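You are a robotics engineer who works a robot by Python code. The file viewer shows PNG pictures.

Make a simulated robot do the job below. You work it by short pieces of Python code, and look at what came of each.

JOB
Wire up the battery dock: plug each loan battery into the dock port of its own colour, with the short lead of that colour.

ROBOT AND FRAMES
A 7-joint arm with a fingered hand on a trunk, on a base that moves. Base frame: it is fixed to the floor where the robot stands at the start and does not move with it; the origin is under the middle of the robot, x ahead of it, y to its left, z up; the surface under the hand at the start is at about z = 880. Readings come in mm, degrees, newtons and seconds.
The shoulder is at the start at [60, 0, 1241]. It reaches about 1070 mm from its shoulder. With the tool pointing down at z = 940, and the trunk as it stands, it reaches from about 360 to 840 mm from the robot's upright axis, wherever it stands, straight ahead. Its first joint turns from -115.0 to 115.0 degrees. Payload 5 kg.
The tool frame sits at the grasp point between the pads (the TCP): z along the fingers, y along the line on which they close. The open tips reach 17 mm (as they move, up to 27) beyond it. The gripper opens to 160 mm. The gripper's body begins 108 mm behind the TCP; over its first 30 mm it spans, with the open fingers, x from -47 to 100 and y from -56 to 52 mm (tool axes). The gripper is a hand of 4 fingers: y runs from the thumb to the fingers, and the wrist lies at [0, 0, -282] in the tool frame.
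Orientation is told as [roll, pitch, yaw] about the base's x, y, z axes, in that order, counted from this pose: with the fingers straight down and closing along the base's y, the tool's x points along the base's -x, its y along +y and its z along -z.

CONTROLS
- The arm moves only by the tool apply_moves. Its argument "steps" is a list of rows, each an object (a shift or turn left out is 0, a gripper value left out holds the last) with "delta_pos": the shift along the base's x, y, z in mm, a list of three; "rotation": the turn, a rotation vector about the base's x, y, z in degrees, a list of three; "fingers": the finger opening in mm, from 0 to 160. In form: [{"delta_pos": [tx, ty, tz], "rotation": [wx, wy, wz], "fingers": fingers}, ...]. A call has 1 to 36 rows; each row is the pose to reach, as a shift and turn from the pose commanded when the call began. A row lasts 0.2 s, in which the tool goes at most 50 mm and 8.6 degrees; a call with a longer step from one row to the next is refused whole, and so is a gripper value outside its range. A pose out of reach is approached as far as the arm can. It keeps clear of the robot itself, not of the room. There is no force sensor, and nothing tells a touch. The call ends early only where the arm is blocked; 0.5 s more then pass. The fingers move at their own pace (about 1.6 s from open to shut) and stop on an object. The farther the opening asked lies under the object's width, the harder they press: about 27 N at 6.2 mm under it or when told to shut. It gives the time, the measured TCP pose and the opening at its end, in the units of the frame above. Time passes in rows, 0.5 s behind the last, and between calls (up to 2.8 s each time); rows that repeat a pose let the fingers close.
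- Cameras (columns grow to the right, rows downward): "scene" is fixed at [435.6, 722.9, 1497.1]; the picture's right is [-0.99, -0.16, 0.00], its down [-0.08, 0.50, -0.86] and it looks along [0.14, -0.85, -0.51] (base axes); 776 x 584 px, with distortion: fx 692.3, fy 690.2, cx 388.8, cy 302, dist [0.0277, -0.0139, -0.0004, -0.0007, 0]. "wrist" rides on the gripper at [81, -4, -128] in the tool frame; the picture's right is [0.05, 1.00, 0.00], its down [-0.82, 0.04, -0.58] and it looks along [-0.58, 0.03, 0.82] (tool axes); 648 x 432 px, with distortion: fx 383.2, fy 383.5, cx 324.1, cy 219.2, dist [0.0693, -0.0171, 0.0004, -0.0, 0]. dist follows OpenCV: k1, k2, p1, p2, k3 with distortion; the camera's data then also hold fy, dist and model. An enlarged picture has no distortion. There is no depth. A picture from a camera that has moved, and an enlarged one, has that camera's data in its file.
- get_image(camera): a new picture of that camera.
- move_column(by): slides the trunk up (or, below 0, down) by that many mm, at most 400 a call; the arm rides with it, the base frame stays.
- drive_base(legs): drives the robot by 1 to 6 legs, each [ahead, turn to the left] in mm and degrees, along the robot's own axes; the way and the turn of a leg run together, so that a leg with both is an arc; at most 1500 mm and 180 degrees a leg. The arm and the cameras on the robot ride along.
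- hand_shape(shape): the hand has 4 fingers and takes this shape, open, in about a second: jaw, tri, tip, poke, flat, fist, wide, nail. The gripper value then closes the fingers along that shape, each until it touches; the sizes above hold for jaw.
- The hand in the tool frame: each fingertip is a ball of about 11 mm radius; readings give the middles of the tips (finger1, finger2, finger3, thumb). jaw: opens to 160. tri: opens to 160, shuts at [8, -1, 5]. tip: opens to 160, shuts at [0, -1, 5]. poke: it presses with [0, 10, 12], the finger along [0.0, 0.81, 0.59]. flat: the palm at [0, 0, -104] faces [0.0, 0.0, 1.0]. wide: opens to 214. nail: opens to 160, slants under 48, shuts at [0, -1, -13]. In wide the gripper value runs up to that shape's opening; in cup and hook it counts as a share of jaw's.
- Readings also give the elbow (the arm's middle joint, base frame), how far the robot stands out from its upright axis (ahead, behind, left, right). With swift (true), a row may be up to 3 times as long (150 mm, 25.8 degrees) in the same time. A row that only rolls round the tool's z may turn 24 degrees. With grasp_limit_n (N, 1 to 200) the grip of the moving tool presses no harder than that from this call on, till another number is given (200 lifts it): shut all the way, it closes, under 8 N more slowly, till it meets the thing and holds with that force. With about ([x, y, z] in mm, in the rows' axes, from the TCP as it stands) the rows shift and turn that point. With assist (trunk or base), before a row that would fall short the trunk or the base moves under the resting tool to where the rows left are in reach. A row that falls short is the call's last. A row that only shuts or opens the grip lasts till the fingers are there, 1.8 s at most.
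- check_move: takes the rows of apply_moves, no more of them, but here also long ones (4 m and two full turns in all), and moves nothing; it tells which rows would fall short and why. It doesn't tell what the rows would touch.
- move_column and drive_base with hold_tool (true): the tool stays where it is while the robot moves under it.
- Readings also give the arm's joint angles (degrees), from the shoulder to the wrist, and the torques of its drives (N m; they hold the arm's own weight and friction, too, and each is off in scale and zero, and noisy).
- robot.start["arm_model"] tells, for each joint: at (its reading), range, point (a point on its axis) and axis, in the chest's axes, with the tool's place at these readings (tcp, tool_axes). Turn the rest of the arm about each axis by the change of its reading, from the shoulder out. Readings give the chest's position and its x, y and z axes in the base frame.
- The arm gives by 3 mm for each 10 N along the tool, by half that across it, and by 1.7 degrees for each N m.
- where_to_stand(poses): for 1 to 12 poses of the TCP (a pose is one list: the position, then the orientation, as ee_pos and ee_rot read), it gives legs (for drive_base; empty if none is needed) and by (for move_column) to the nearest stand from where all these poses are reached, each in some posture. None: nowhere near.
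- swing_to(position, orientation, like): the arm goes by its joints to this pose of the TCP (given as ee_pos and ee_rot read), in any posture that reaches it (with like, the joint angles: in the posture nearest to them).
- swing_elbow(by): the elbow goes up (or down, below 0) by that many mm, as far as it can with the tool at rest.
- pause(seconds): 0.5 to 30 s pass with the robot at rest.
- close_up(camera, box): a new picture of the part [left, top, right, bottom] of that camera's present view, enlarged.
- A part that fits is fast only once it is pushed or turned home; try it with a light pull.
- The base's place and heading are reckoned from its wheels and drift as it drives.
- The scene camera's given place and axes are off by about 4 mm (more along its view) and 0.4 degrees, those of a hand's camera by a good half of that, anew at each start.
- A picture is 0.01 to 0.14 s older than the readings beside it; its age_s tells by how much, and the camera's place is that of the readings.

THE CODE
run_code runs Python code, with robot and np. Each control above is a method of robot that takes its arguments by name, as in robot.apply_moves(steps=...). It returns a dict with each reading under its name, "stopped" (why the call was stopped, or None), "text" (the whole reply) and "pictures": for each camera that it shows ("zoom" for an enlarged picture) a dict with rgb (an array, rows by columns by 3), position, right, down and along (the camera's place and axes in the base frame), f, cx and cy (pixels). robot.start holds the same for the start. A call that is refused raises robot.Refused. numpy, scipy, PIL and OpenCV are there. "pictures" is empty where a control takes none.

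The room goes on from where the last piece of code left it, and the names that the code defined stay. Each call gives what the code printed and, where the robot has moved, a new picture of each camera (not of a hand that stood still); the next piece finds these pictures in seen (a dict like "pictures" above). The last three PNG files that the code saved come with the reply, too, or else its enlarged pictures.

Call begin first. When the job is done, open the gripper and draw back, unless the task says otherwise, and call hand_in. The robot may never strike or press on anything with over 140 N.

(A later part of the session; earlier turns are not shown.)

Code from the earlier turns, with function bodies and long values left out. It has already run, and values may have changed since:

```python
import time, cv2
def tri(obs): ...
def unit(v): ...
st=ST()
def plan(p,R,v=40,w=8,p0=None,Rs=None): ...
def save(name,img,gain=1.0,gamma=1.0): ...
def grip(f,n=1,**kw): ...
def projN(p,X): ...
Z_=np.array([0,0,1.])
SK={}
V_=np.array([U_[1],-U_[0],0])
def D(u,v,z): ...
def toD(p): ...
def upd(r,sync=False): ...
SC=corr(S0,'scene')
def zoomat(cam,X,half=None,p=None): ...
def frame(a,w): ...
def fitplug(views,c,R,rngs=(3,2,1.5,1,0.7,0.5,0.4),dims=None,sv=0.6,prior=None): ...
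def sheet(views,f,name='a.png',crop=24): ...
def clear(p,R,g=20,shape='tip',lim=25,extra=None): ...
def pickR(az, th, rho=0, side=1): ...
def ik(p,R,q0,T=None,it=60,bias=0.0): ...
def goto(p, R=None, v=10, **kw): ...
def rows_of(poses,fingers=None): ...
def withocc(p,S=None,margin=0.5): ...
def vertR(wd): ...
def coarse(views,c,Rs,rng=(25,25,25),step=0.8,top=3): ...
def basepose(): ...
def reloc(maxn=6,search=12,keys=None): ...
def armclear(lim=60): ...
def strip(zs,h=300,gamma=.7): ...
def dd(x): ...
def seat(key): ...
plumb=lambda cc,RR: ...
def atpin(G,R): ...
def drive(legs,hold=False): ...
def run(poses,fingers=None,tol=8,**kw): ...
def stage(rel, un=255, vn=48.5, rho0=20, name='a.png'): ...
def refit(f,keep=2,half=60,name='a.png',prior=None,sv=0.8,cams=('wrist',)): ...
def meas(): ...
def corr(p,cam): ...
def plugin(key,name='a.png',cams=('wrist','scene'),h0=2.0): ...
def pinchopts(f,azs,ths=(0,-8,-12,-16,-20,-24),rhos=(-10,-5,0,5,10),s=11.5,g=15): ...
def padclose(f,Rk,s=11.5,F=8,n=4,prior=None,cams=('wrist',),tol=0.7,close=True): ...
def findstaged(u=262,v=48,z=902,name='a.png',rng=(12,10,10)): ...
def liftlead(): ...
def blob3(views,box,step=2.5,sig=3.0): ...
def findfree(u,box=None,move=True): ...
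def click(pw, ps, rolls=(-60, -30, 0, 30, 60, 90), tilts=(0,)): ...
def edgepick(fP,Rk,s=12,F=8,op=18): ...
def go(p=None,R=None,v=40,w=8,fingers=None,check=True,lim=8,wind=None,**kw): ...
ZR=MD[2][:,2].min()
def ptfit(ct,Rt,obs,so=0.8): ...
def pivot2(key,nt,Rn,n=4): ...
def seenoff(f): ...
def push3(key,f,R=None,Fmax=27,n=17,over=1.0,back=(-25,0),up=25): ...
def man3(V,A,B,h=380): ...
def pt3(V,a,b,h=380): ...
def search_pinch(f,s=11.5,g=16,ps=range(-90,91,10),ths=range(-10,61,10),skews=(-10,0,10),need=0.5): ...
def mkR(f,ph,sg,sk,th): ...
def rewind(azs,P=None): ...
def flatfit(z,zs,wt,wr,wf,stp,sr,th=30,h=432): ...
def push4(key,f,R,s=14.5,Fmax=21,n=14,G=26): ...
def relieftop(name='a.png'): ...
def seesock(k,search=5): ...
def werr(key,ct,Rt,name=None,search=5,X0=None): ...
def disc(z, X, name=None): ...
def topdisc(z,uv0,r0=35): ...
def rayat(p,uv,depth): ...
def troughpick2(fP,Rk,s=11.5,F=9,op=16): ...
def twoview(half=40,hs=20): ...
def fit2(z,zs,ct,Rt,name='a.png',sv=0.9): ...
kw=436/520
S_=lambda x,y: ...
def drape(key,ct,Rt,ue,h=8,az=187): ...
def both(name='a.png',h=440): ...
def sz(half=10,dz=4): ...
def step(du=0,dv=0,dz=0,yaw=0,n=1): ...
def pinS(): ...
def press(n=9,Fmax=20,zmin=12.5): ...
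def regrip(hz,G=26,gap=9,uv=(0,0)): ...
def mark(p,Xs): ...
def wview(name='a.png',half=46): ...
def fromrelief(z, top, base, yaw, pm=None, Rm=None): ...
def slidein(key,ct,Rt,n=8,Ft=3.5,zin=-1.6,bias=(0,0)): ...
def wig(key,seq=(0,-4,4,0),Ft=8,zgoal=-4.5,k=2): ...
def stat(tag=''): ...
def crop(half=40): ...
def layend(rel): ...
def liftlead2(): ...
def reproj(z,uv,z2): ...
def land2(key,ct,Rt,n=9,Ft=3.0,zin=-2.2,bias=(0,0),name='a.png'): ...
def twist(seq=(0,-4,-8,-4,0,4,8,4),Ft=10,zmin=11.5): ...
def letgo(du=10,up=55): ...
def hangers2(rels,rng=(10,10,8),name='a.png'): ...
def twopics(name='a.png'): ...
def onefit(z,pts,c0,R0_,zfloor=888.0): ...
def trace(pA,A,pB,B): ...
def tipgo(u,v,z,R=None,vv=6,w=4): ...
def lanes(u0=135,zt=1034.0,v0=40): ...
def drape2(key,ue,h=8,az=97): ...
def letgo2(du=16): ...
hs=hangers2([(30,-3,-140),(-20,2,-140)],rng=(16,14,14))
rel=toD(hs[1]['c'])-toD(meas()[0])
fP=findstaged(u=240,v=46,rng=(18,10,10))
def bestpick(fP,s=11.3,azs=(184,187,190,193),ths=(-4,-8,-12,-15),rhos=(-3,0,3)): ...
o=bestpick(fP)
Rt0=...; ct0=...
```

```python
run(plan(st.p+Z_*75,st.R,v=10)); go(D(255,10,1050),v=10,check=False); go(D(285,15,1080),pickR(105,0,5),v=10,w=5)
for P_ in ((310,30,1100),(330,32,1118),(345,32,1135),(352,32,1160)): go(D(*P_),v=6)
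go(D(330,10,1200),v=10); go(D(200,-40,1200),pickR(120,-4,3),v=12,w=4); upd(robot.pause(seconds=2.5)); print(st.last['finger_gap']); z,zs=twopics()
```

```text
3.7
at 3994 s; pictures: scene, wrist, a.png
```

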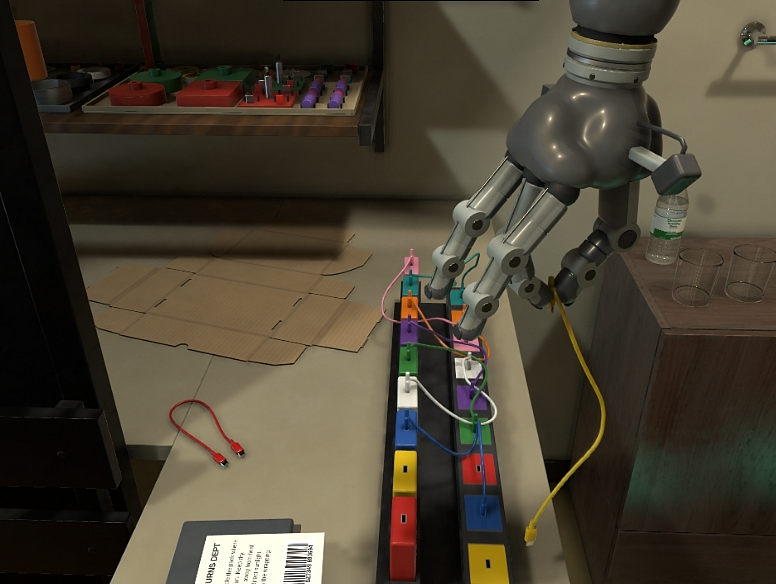

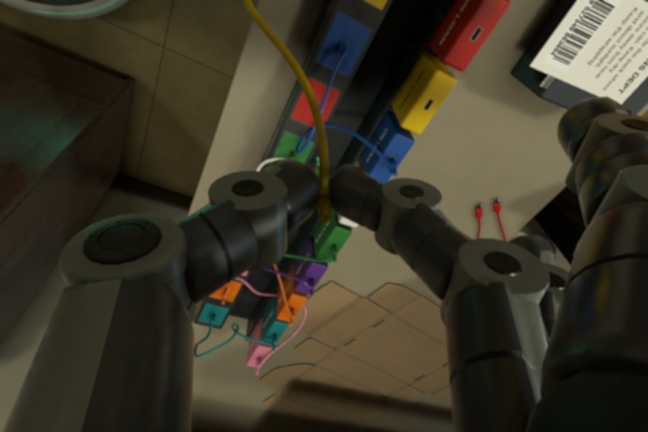

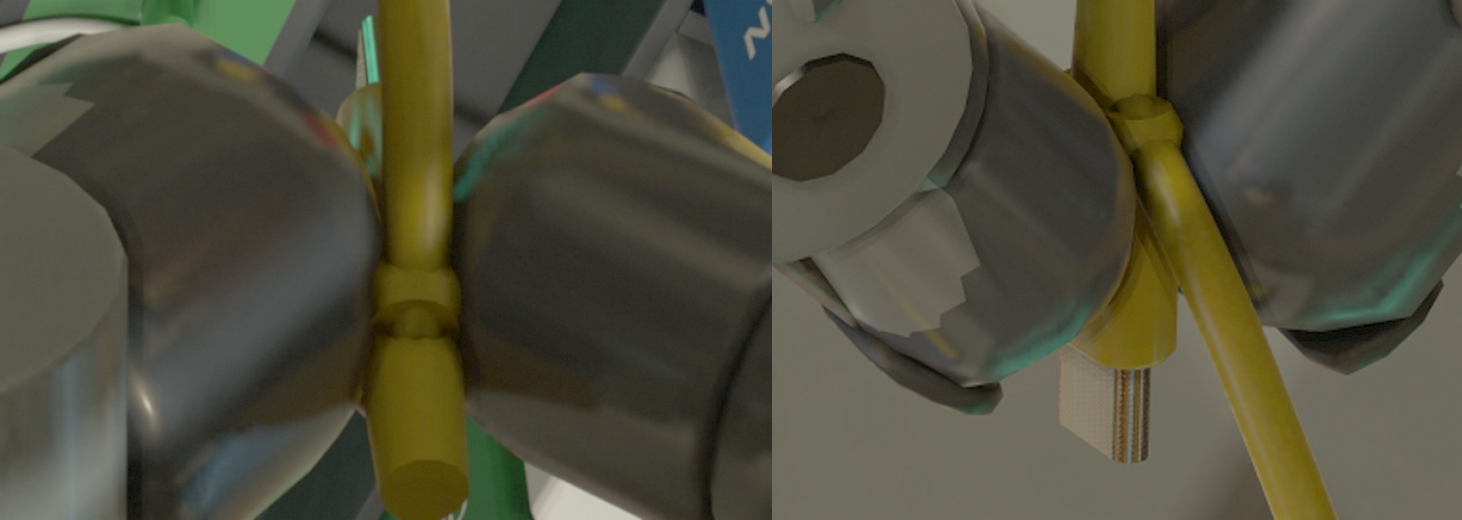

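```python
obs=[(z,np.array([0,0,ZR]),np.array([425,491])*kw),(z,np.array([3.9,0,7.1]),np.array([378,14])*kw),(zs,np.array([0,0,ZR]),S_(1118,-28)),(zs,np.array([3.2,0,7.1]),S_(1129,455)),(zs,np.array([0,0,7.1]),S_(1103,438))]
c1,R1=ptfit(ct0,frame(Rt0[:,2],np.array([1.,0,0])),obs[:2]+obs[3:]); c2,R2=fit2(z,zs,c1,R1,sv=0.6,name='b.png')
zf=corr(robot.close_up(camera='scene',box=[506,515,554,555])['pictures']['zoom'],'scene'); save('a.png',cv2.resize(zf['rgb'],(388,292)),gamma=.6)
```

```text
in hand [ 1.6  -1.27 15.61] theta 11.6 skew -5.4 w [ 0.98  0.02 -0.2 ] res [-0.    0.01  0.01  0.    0.04  0.06 -0.03 -0.05] [ 0.36 -0.15  0.18]
in hand [ 1.83 -1.   15.18] theta 11.3 skew -4.4 w [ 0.98  0.01 -0.19] score 0.55 [ 0.2  -0.03  0.03] pads [  0.17  -1.3  -10.28]
at 3994 s; pictures: b.png, a.png
```

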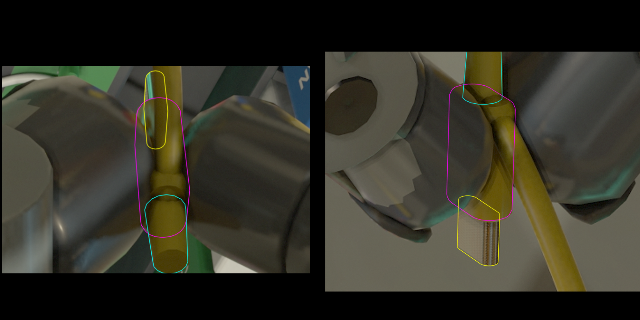

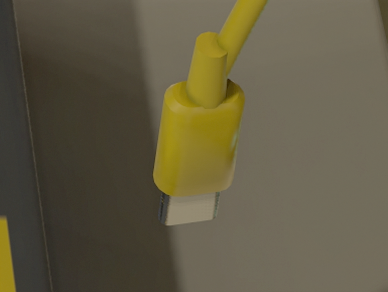

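```python
ct=(c1+c2)/2; Rt=frame(unit(R1[:,2]+R2[:,2]),np.array([1,0.02,0])); key='Byellow'; st.nb=None
drape2(key,196,h=7); st.ref=st.last; e,s,X=werr(key,ct,Rt); print(dd(e),s,dd(X-SK[key])); both()
```

```text
[0.04 1.   0.09] [-0.19  0.09 -0.98] [(0.6, 'thumb', 'bats'), (2.7, 'finger', 'bats')]
[0.43 0.61 7.35] 1.1899725198745728 [ 0.5 -0.1  0. ]
at 4016 s; pictures: scene, wrist, a.png
```

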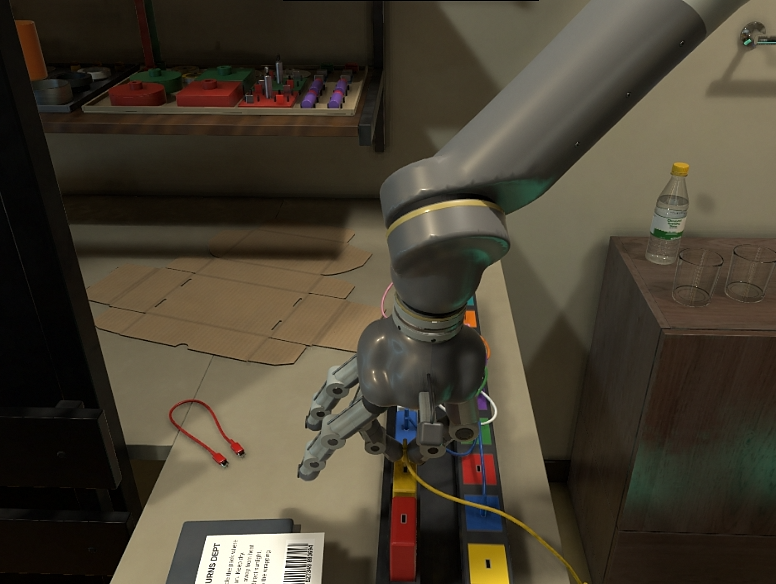

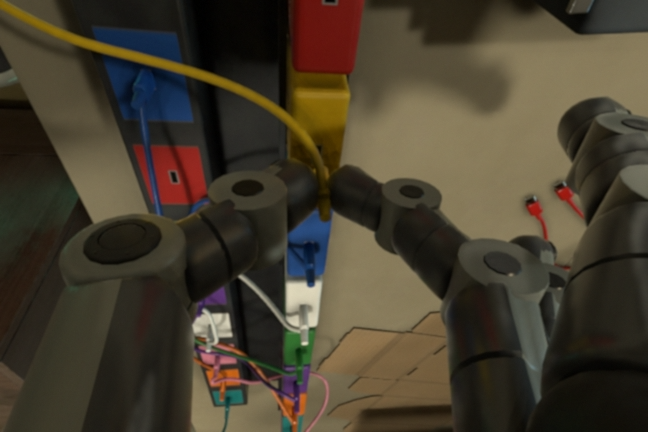

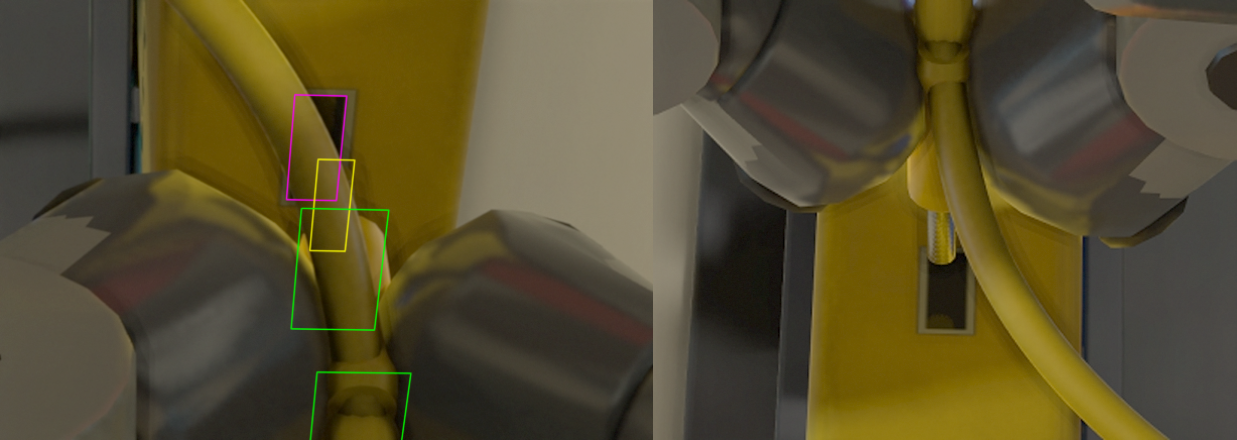

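```python
ims=[]
step(-0.3,-0.5,-3.2,n=2); ims.append(sz()); step(0,0,-2.4,n=2); ims.append(sz())
e,s,X=werr(key,ct,Rt); print(dd(e),s,dd(X-SK[key])); save('a.png',strip([dict(rgb=st.ov)]+[dict(rgb=i) for i in ims],520))
```

```text
tip-S [ 1.1 -0.4  3.3] F [-0.   0.2 -0.5] 3.7
  tip-S [1.9 0.1 0.8] F [-0.3 -1.3  1. ] 3.7
[ 0.41 -0.91  0.81] 0.4762777090072632 [1.5 1.  0. ]
at 4017 s; pictures: scene, wrist, a.png
```

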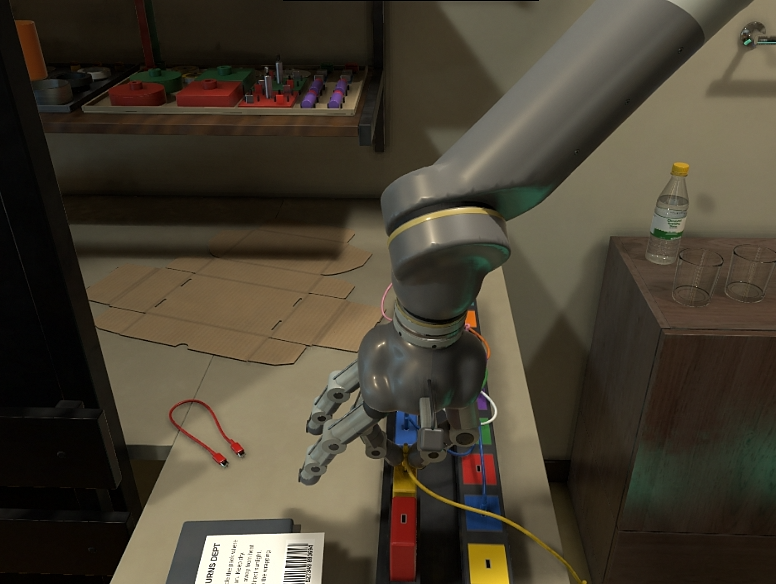

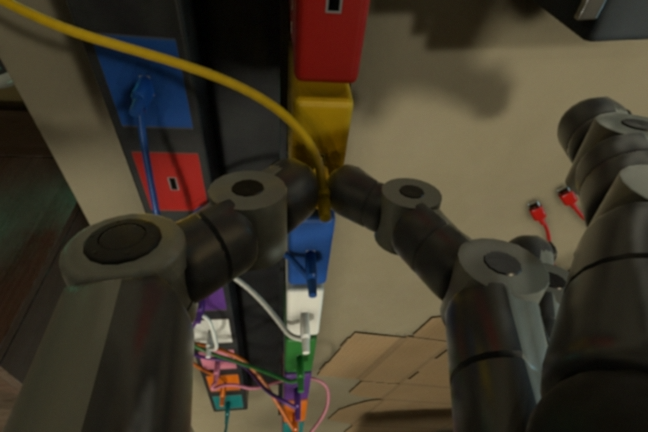

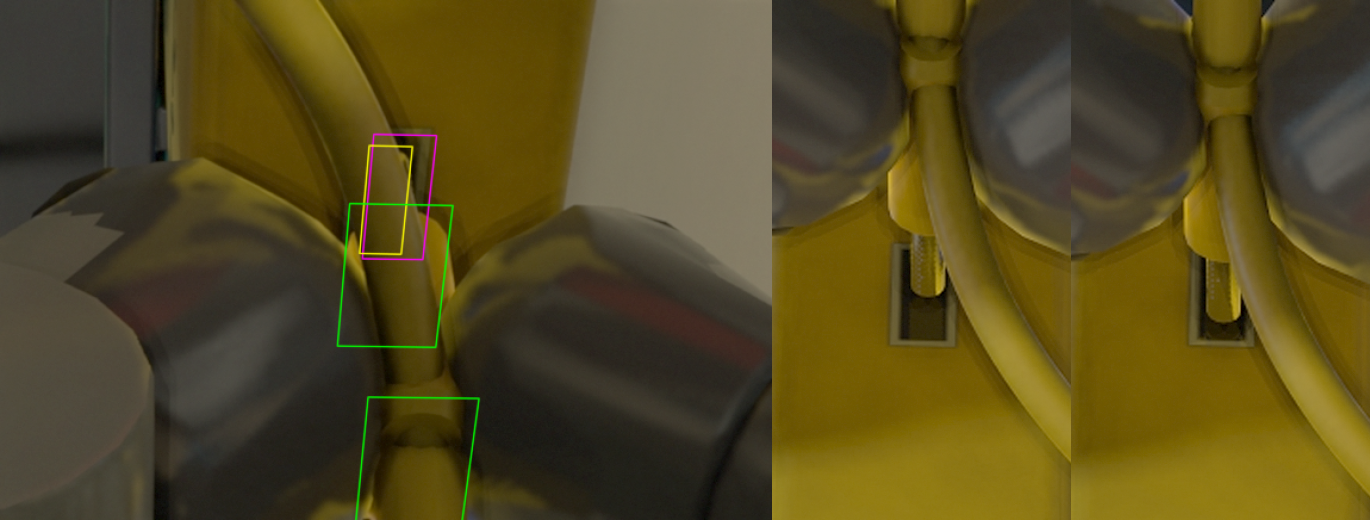

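```python
step(0,0.1,-1.2,n=2); im=sz()[:,60:280]; grip(0,1,grasp_limit_n=20); st.ref=st.last; ims=press(Fmax=14,zmin=13.3); save('a.png',np.hstack([im]+ims[::2]+[ims[-1]]),gamma=.8)
```

```text
tip-S [1.9 0.1 0.9] F [-0.  -0.1  0.1] 3.7
  pinch-S [ 0.5 -1.8 17.4] F [0.7 0.4 0.6] 3.2
  pinch-S [ 1.2 -1.  16.3] F [-0.1 -1.   2.2] 3.2
  pinch-S [ 1.9 -0.1 15.8] F [ 0.  -0.3  2.5] 3.5
  pinch-S [ 1.9 -0.2 15.4] F [-0.1 -1.1  4.6] 3.5
  pinch-S [ 0.8  0.1 15.2] F [0.7 0.3 4.1] 3.7
  pinch-S [ 1.  -0.2 14.1] F [0.  0.6 4.3] 3.7
  pinch-S [ 0.4 -0.2 13.5] F [ 0.5 -1.   8.1] 3.8
  pinch-S [ 1.2 -0.2 13.2] F [0.8 0.  8.3] 4.0
at 4023 s; pictures: scene, wrist, a.png
```

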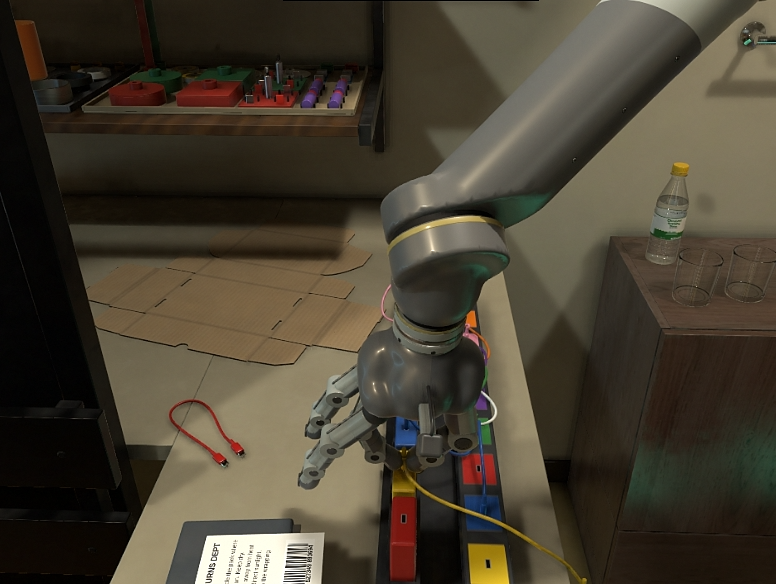

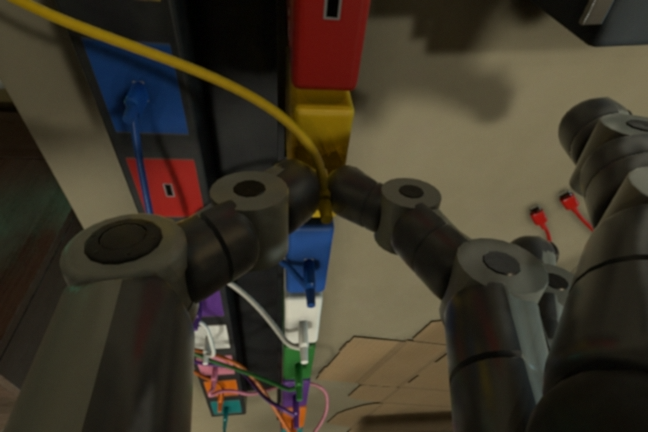

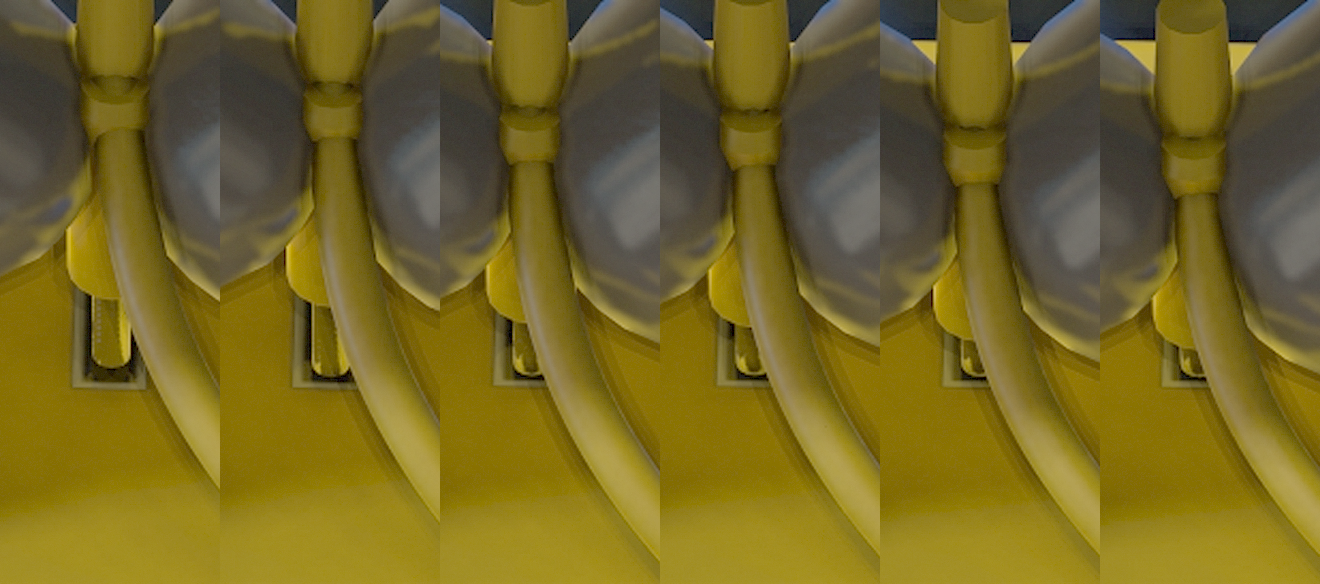

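```python
im0=regrip(21.3,uv=(0.5,0),G=27,gap=7); ims=press(n=16,Fmax=24,zmin=14); save('a.png',np.hstack([im0]+ims[::2][:6]+[ims[-1]]),gamma=.8)
```

```text
regrip at [ 0.5  0.4 21.7]
  pinch-S [ 0.8  0.6 21.3] F [-0.5 -1.   2.7] 1.2
  pinch-S [ 1.   1.2 20.3] F [-0.5 -1.6  6.6] 1.2
  pinch-S [ 0.5 -0.4 19.7] F [ 0.3 -1.1  8.7] 1.2
  pinch-S [ 0.9 -0.2 19.5] F [-0.4 -1.7 11. ] 1.2
  pinch-S [ 1.3  0.6 20. ] F [-0.5 -1.6 12.1] 1.3
  pinch-S [ 1.3  0.6 20.1] F [-0.4 -0.6 11. ] 1.3
  pinch-S [ 2.  -0.2 19.1] F [-0.  -1.4 14.3] 1.4
  pinch-S [ 0.9  0.7 17.2] F [-0.  -1.2 12.1] 1.4
  pinch-S [ 0.8  1.6 16.1] F [-0.4 -1.5 13.9] 1.4
  pinch-S [ 1.3  0.9 15.4] F [-1.2 -1.4 17. ] 1.6
  pinch-S [ 1.3  0.9 15.3] F [-1.2 -1.2 16.4] 1.6
  pinch-S [ 1.3  0.7 14.5] F [-1.5 -0.4 17.8] 1.8
  pinch-S [ 0.8  1.5 14.4] F [-2.  -2.9 23.1] 1.7
  pinch-S [ 0.1  1.  14.4] F [-1.9 -1.6 23.9] 1.8
  pinch-S [ 1.2  1.7 14.4] F [-2.1 -3.7 26.9] 1.8
at 4037 s; pictures: scene, wrist, a.png
```

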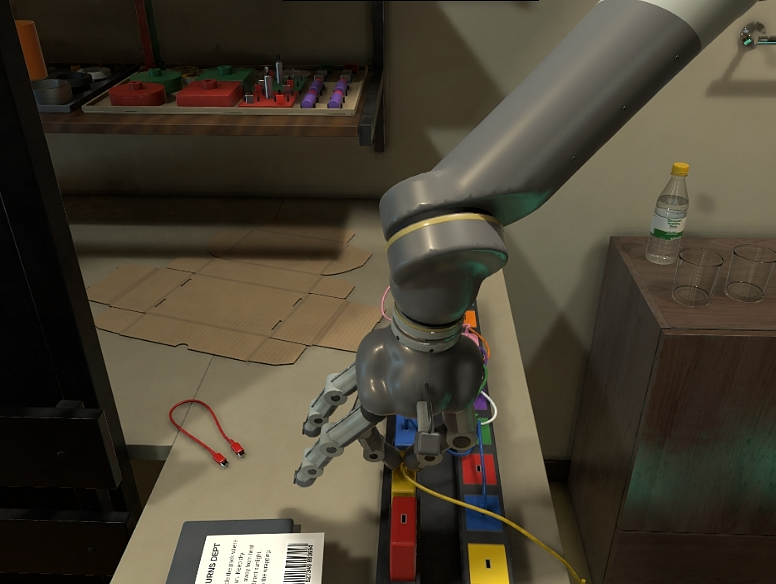

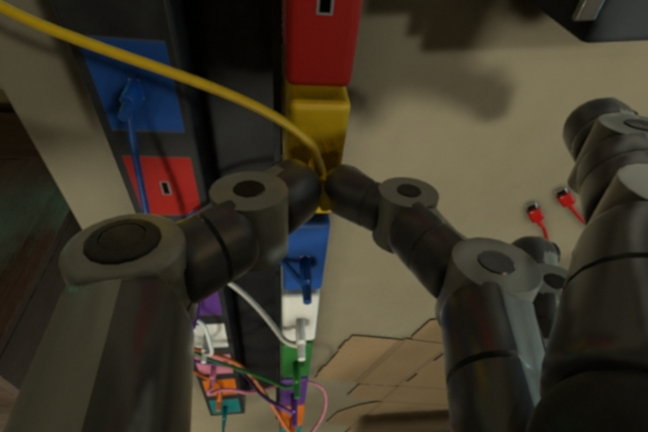

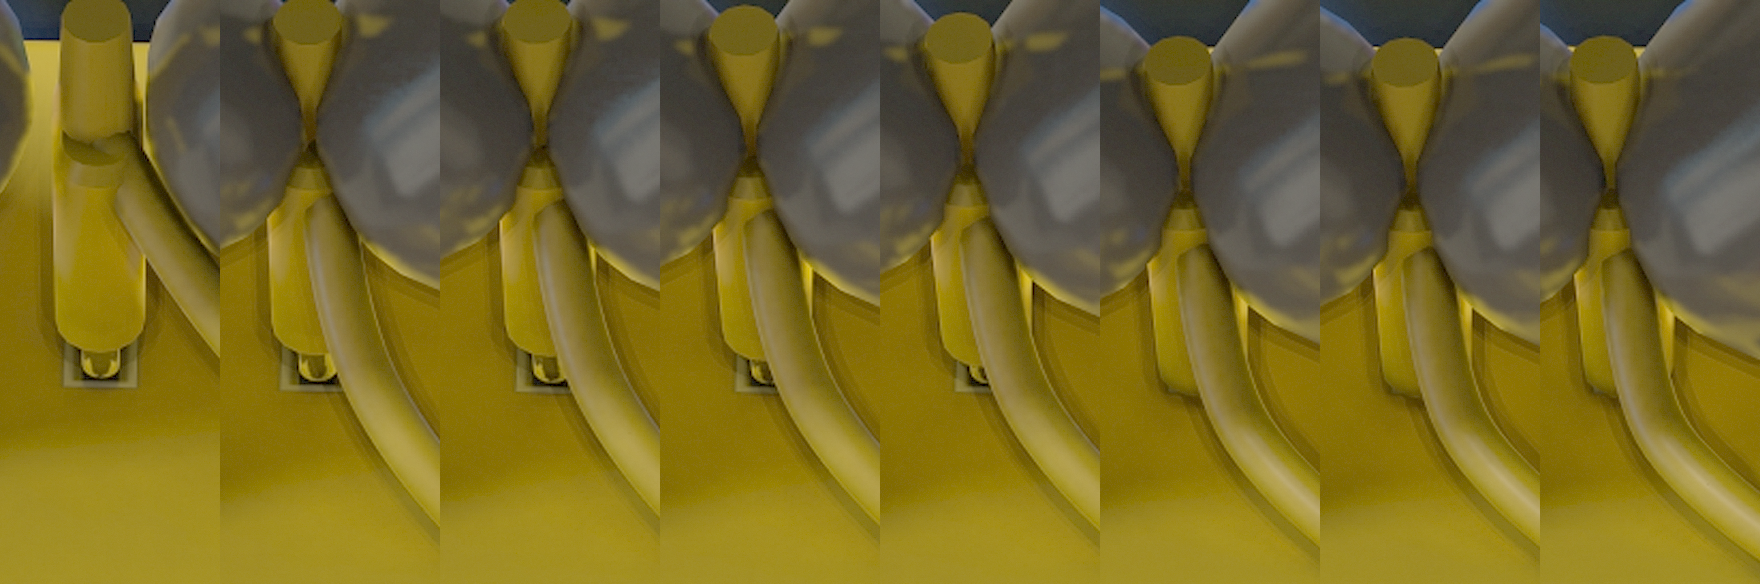

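```python
letgo(du=0,up=55); f=plugin(key,name='b.png'); seat(key)
go(D(200,40,1110),v=15); go(D(205,10,1100),pickR(187,-12,0),v=15,w=6); upd(robot.pause(seconds=0.5)); z1=zoomat('wrist',SK[key]+Z_*10,36)
go(D(235,-140,1090),v=20); go(D(235,-140,1000),v=15); upd(robot.pause(seconds=0.5)); print(st.last['joint angles']); z2=zoomat('wrist',D(245,-105,855),70); save('a.png',strip([z1,z2],380),gamma=.55)
```

```text
Byellow showing -0.8 lean u,v [0.1 0.8] rear [ 0.17  0.32 15.68] score 0.62
[-12.6, 26.1, 16.5, 133.2, -52.8, 17.8, -26.8]
at 4052 s; pictures: scene, wrist, b.png, a.png
```

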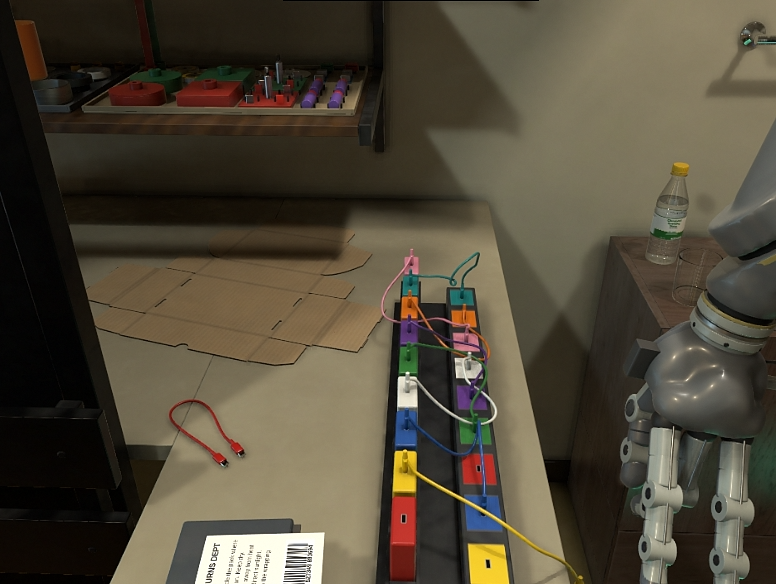

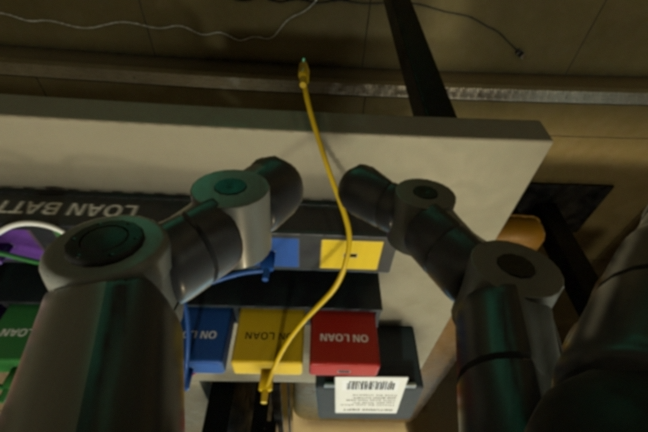

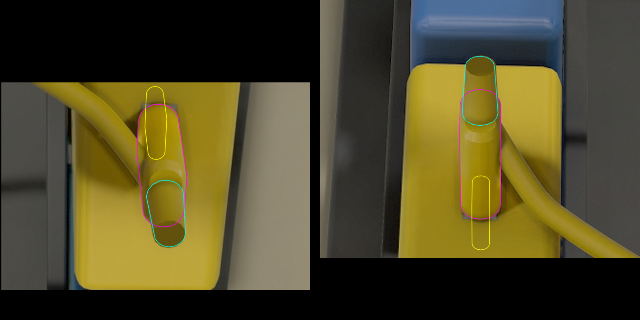

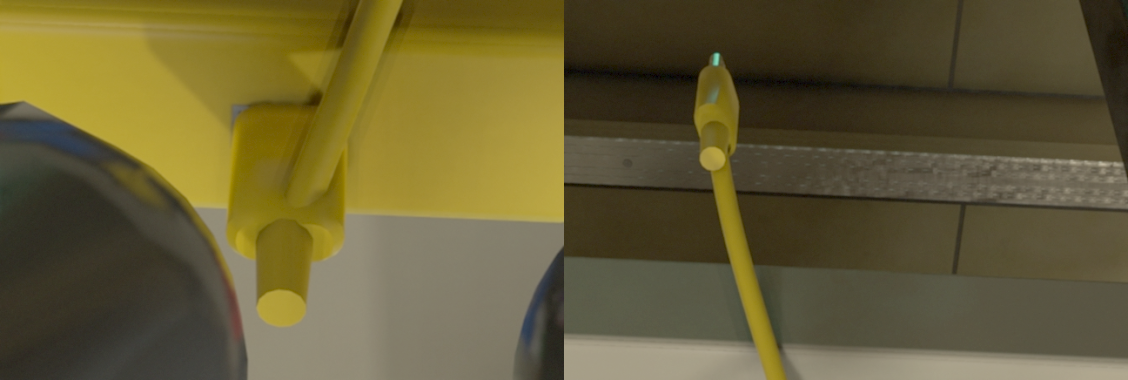

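```python
X,e=tri([(z2,148*436/380,159*436/380),(SC,581,577)]); print(toD(X),e)
c0=X-Z_*25.7; V1=withocc(zoomat('wrist',c0+Z_*8,50))
go(D(235,-140,1040),v=15); go(D(215,-125,1030),pickR(110,-6,0),v=15,w=7); go(D(215,-125,975),v=12); upd(robot.pause(seconds=0.5)); V2=withocc(zoomat('wrist',c0+Z_*8,50)); armclear()
V=[V1,V2]; cs=coarse(V,c0,[vertR(a) for a in range(0,180,30)],(6,6,6),step=1.0,top=3)
fP=max([fitplug(V,cc,R,rngs=(1.5,1,.7,.5),prior=plumb) for s,cc,R in cs],key=lambda f:f['score']); print(toD(fP['c']),dd(fP['R'][:,2]),dd(fP['R'][:,0]),fP['score'],fP['offs']); sheet(V,fP,'a.png'); st.keep=V; st.V=V
pinchopts(fP,(0,4,7,10,14,20),ths=(4,8,12,16),rhos=(4,8,12,16),s=11.3)
```

```text
[ 220.98 -108.42  852.63] [0.55, 0.55]
clear [(43.3, 'outer', 'plPblue'), (54.7, 'outer', 'dock'), (57.4, 'outer', 'bats')] elbow [ 148.69 -315.38 1598.7 ]
[ 221.27 -107.7   825.44] [ 0.01 -0.01 -1.  ] [ 0.37  0.93 -0.  ] 0.6904908799059751 [[ 0.08 -0.49  0.52]
 [-0.08  0.49 -0.52]]
[(0.5, 4, 4, 16, 66, ['outer']), (0.5, 7, 4, 16, 69, ['outer']), (0.5, 10, 4, 16, 72, ['outer']), (0.5, 14, 4, 16, 76, ['outer'])]
[(3.5, 0, 8, 16, 62, ['thumb']), (2.4, 4, 8, 16, 66, ['outer']), (2.4, 7, 8, 16, 69, ['outer']), (2.4, 10, 8, 16, 72, ['outer'])]
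[(6.2, 0, 12, 16, 62, ['outer']), (4.1, 4, 12, 16, 66, ['outer']), (4.1, 7, 12, 16, 69, ['outer']), (4.1, 10, 12, 16, 72, ['outer'])]
[(8.3, 0, 16, 16, 62, ['thumb']), (5.9, 4, 16, 16, 66, ['outer']), (5.8, 7, 16, 16, 69, ['outer']), (5.8, 10, 16, 16, 72, ['outer'])]
at 4058 s; pictures: scene, wrist, a.png
```

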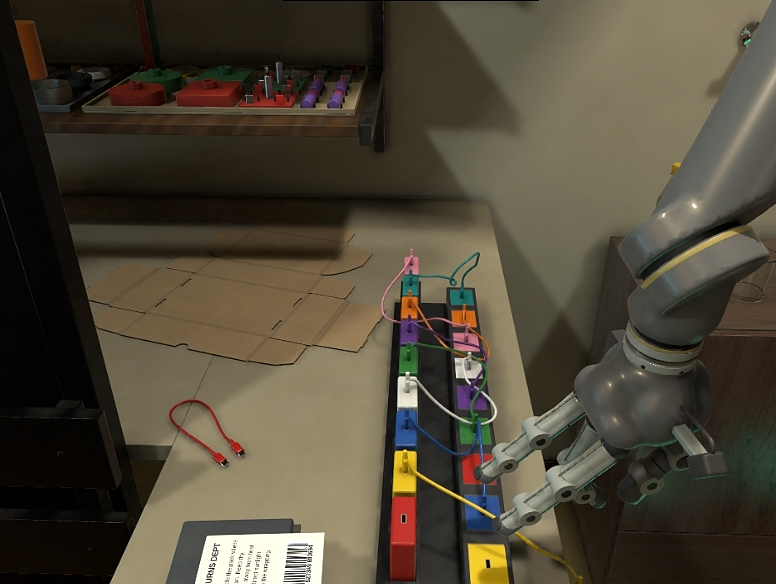

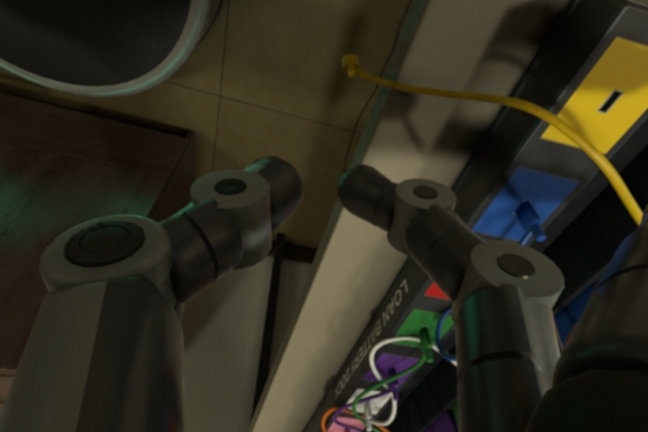

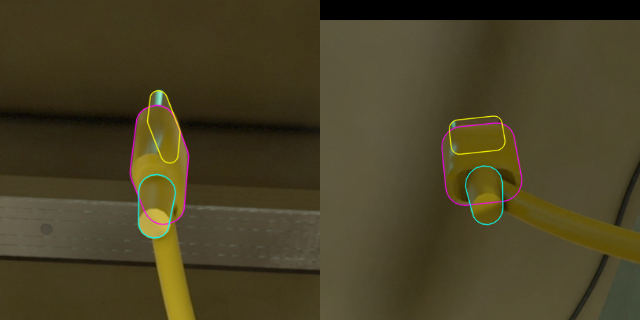

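```python
go(D(220,-115,1110),v=20); go(D(220,-110,1120),pickR(5,6,6),v=20); print(st.last['joint angles'],st.last['chest position'],st.last['trunk travel left (down, up)'])
G=fP['c']-11.3*fP['R'][:,2]
for a_ in ((0,14,15),(-3,14,12),(-5,16,8),(-7,16,4),(-7,18,6)):
    Rk=pickR(*a_); p=atpin(G,Rk); print(a_,sorted(clear(p,Rk,15,'tip',12)+clear(p,Rk,3,'tip',12))[:4])
Rk=pickR(0,14,15); p=atpin(G,Rk)
for dz in (0,80,160):
    q=st.last['joint angles']
    for pp,RR in plan(p-V_*42+Z_*(110+dz),Rk,v=20)+plan(p-V_*42+Z_*dz,Rk,v=20,p0=p-V_*42+Z_*(110+dz),Rs=Rk): q,e=ik(pp,RR,q)
    print(dz,np.round(q),np.round(ik(p+Z_*dz,Rk,q)[0]))
```

```text
[-32.7, 16.0, -6.6, 120.4, -22.0, 47.7, 107.6] [-165.6, -0.7, 1294.4] [-904.0, 86.0]
(0, 14, 15) [(5.8, 'outer', 'table'), (5.8, 'outer', 'table'), (7.6, 'thumb', 'table'), (8.0, 'thumb', 'table')]
(-3, 14, 12) [(5.7, 'thumb', 'table'), (6.5, 'thumb', 'table'), (7.1, 'outer', 'table'), (7.1, 'outer', 'table')]
(-5, 16, 8) [(5.2, 'thumb', 'table'), (6.4, 'thumb', 'table'), (11.4, 'outer', 'table'), (11.4, 'outer', 'table')]
(-7, 16, 4) [(4.3, 'thumb', 'table'), (5.8, 'thumb', 'table')]
(-7, 18, 6) [(4.8, 'thumb', 'table'), (6.2, 'thumb', 'table')]
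0 [-59.  57. -22. 123. -29.   5. 162.] [-52.  57. -19. 117. -31.  10. 157.]
80 [-55.  43. -19. 128. -39.  15. 161.] [-49.  44. -16. 121. -39.  19. 155.]
160 [-49.  29. -13. 130. -43.  28. 153.] [-44.  32. -12. 124. -41.  30. 147.]
at 4063 s; pictures: scene, wrist
```

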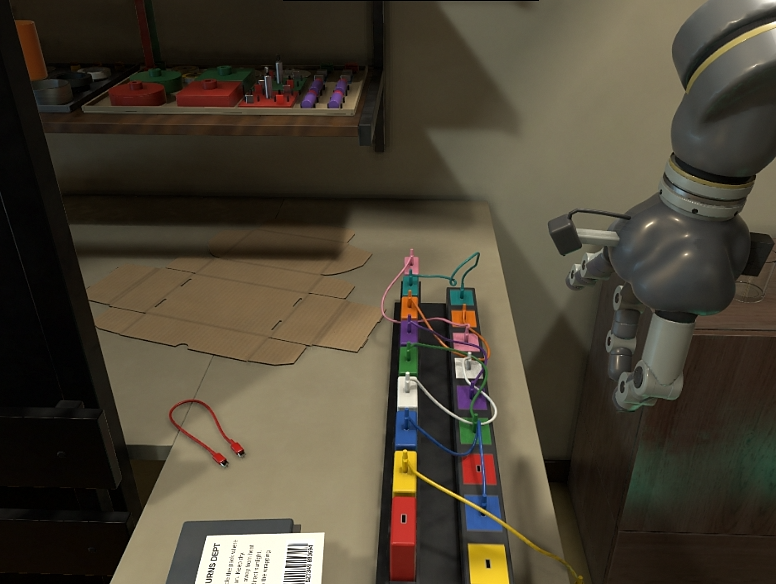

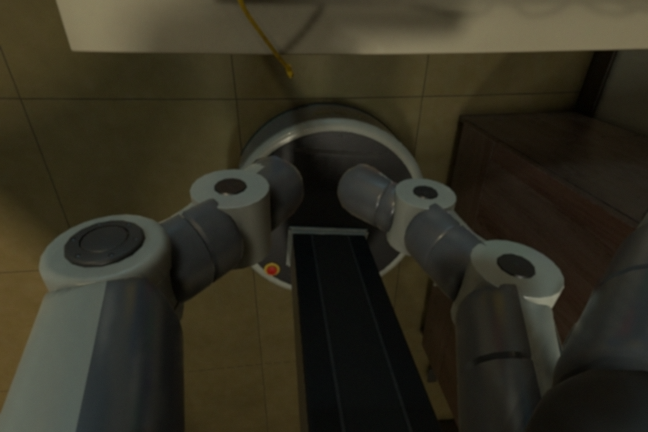

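```python
RI=pickR(277,13,3); pI=atpin(SK['Pyellow']+Z_*14,RI)
q=st.last['joint angles']
for pp,RR in plan(pI+Z_*100,RI,v=20,w=5)+plan(pI,RI,v=20,p0=pI+Z_*100,Rs=RI): q,e=ik(pp,RR,q)
print(np.round(q),e)
r=robot.check_move(steps=rows_of([(pI+Z_*100,RI),(pI,RI)],None)); print(r['text'][:900])
```

```text
[-51.  59. -34.  87.   8.  58. 172.] 0.0013306543137576396
every row is in reach
fingertips at the last pose, as now bent (base frame): [[297.0, 208.0, 969.0], [399.0, 246.0, 936.0], [288.0, 265.0, 955.0], [436.0, 251.0, 935.0]]
at 4063 s; pictures: scene, wrist
```

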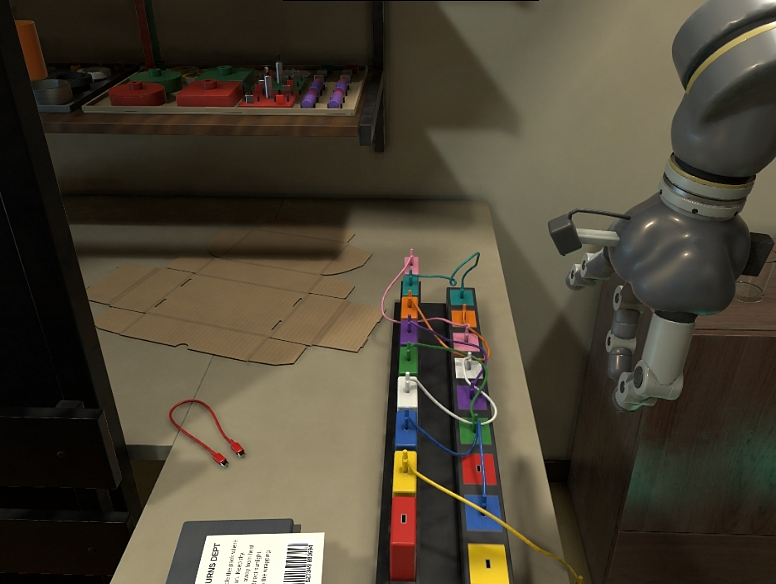

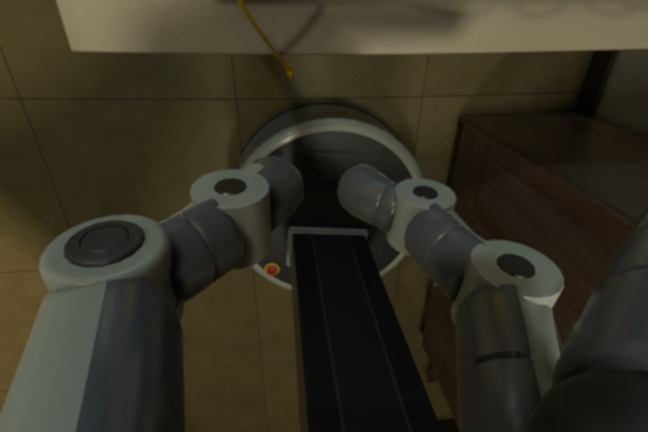

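```python
Rk=pickR(-2,14,12); s_=11.0; op=15
G=fP['c']-s_*fP['R'][:,2]; p=atpin(G,Rk); print(clear(p,Rk,op,'tip',12))
go(p-V_*40+Z_*110,Rk,v=20,fingers=op); go(p-V_*40+Z_*10,Rk,v=15); grip(op,1); print(st.last['joint angles'])
f=refit(fP,prior=None,name=None); st.keep=st.V[:3]; G=f['c']+f['offs'][0]-s_*f['R'][:,2]
goto(atpin(G,Rk)-V_*12,Rk,v=8,check=False); f=refit(f,name='a.png'); print(st.last['joint angles']); armclear(20)
```

```text
[(5.0, 'outer', 'table'), (6.3, 'thumb', 'table')]
[-56.6, 54.3, -21.7, 124.1, -20.3, 3.0, 154.4]
refit c [ 220.99 -107.29  822.94] as seen now [ 221.5  -107.96  822.71] a [ 0.01 -0.02 -1.  ] w [ 0.37  0.93 -0.01] score 0.64
refit c [ 221.15 -107.45  822.89] as seen now [ 221.91 -108.19  822.86] a [ 0.01 -0.02 -1.  ] w [ 0.38  0.92 -0.01] score 0.58
[-52.6, 56.8, -20.1, 118.9, -21.0, 5.2, 151.8]
clear [(14.7, 'outer', 'table'), (18.4, 'thumb', 'table')] elbow [ 328.46 -310.52 1476.4 ]
at 4068 s; pictures: scene, wrist, a.png
```

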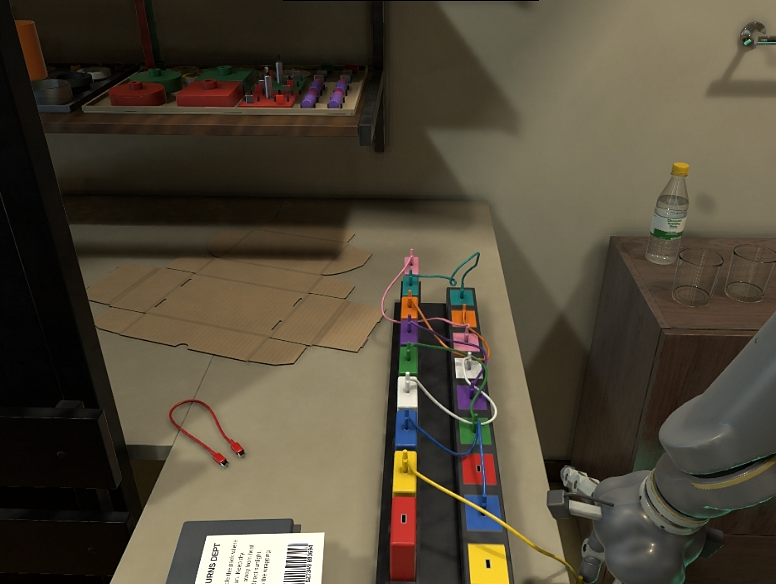

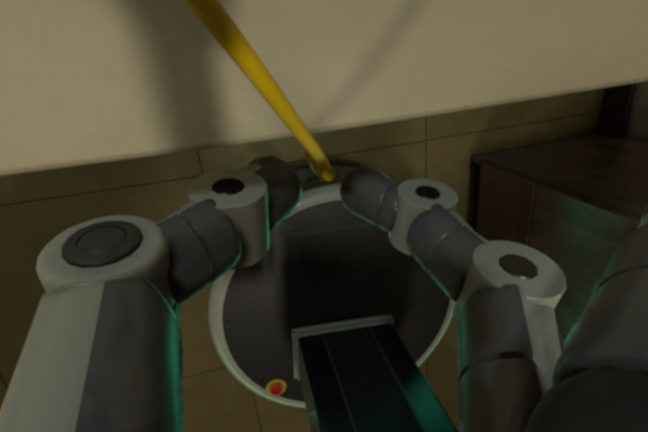

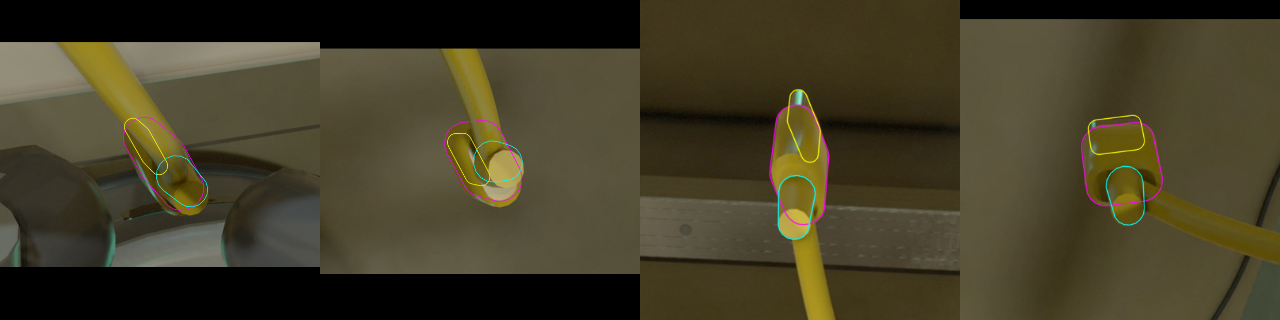

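```python
zf=corr(robot.close_up(camera='scene',box=[560,556,600,584])['pictures']['zoom'],'scene'); o=zf['rgb'].copy()
for dz in (0,2,4):
    uv=projN(zf,f['c']-25.7*f['R'][:,2]+Z_*dz)[0]; print(dz,uv); cv2.circle(o,tuple(int(x) for x in uv),3,(255,0,0),-1)
save('a.png',o,gamma=.6)
```

```text
0 [368.81 428.72]
2 [372.65 410.04]
4 [376.5  391.32]
at 4068 s; pictures: a.png
```

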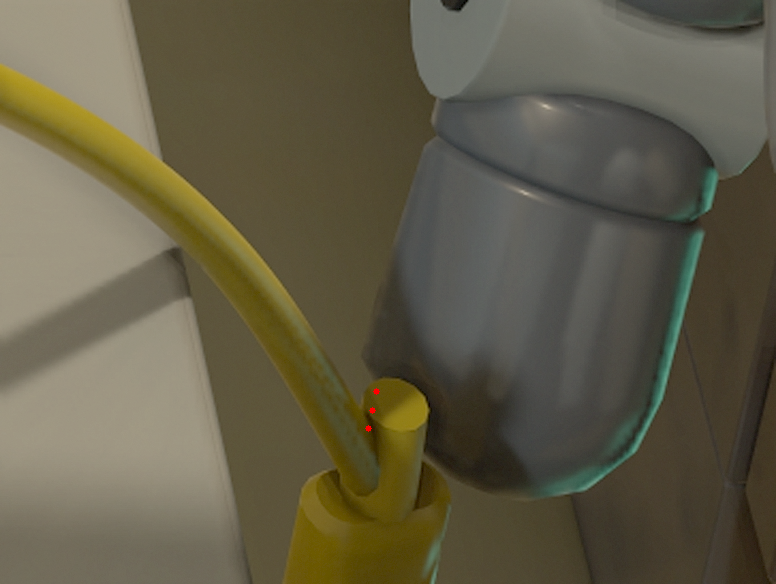

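```python
ct,Rt=padclose(f,Rk,s=12.2,F=10); z=zoomat('wrist',G,60); st.keep=None; ct0,Rt0=ct.copy(),Rt.copy(); print(ct,Rt)
run(plan(st.p-V_*5+Z_*14,st.R,v=5)); z2=zoomat('wrist',G+Z_*14-V_*5,60); save('b.png',strip([st.zpre,z,z2],330),gamma=.6)
```

```text
pinch error (tool) [11.49 -0.29  0.86]
refit c [ 221.26 -107.69  824.35] as seen now [ 221.51 -108.03  824.45] a [ 0.01 -0.02 -1.  ] w [ 0.36  0.93 -0.01] score 0.62
  pinch error (tool) [-0.26 -1.67 -0.85]
refit c [ 221.36 -107.88  824.57] as seen now [ 221.9  -108.95  824.82] a [ 0.01 -0.01 -1.  ] w [ 0.37  0.93 -0.01] score 0.60
  pinch error (tool) [-0.71  0.14  0.01]
refit c [ 221.42 -107.67  824.34] as seen now [ 222.36 -107.96  824.26] a [ 0.01 -0.01 -1.  ] w [ 0.36  0.93 -0.01] score 0.62
  pinch error (tool) [ 1.07 -0.06 -0.95]
refit c [ 221.33 -107.79  825.18] as seen now [ 221.27 -107.87  825.23] a [ 0.01 -0.01 -1.  ] w [ 0.36  0.93 -0.01] score 0.63
  pinch error (tool) [ 0.53 -0.11  0.29]
gap 0.9 [[29.8, 107.9, -1.3], [-0.3, 10.4, 6.3], [-30.2, 106.6, -1.2], [0.1, -12.7, 3.7]]
[-2.45 -2.49 16.84] [[ 0.87  0.44 -0.24]
 [-0.49  0.85 -0.21]
 [ 0.11  0.3   0.95]]
at 4074 s; pictures: scene, wrist, b.png
```

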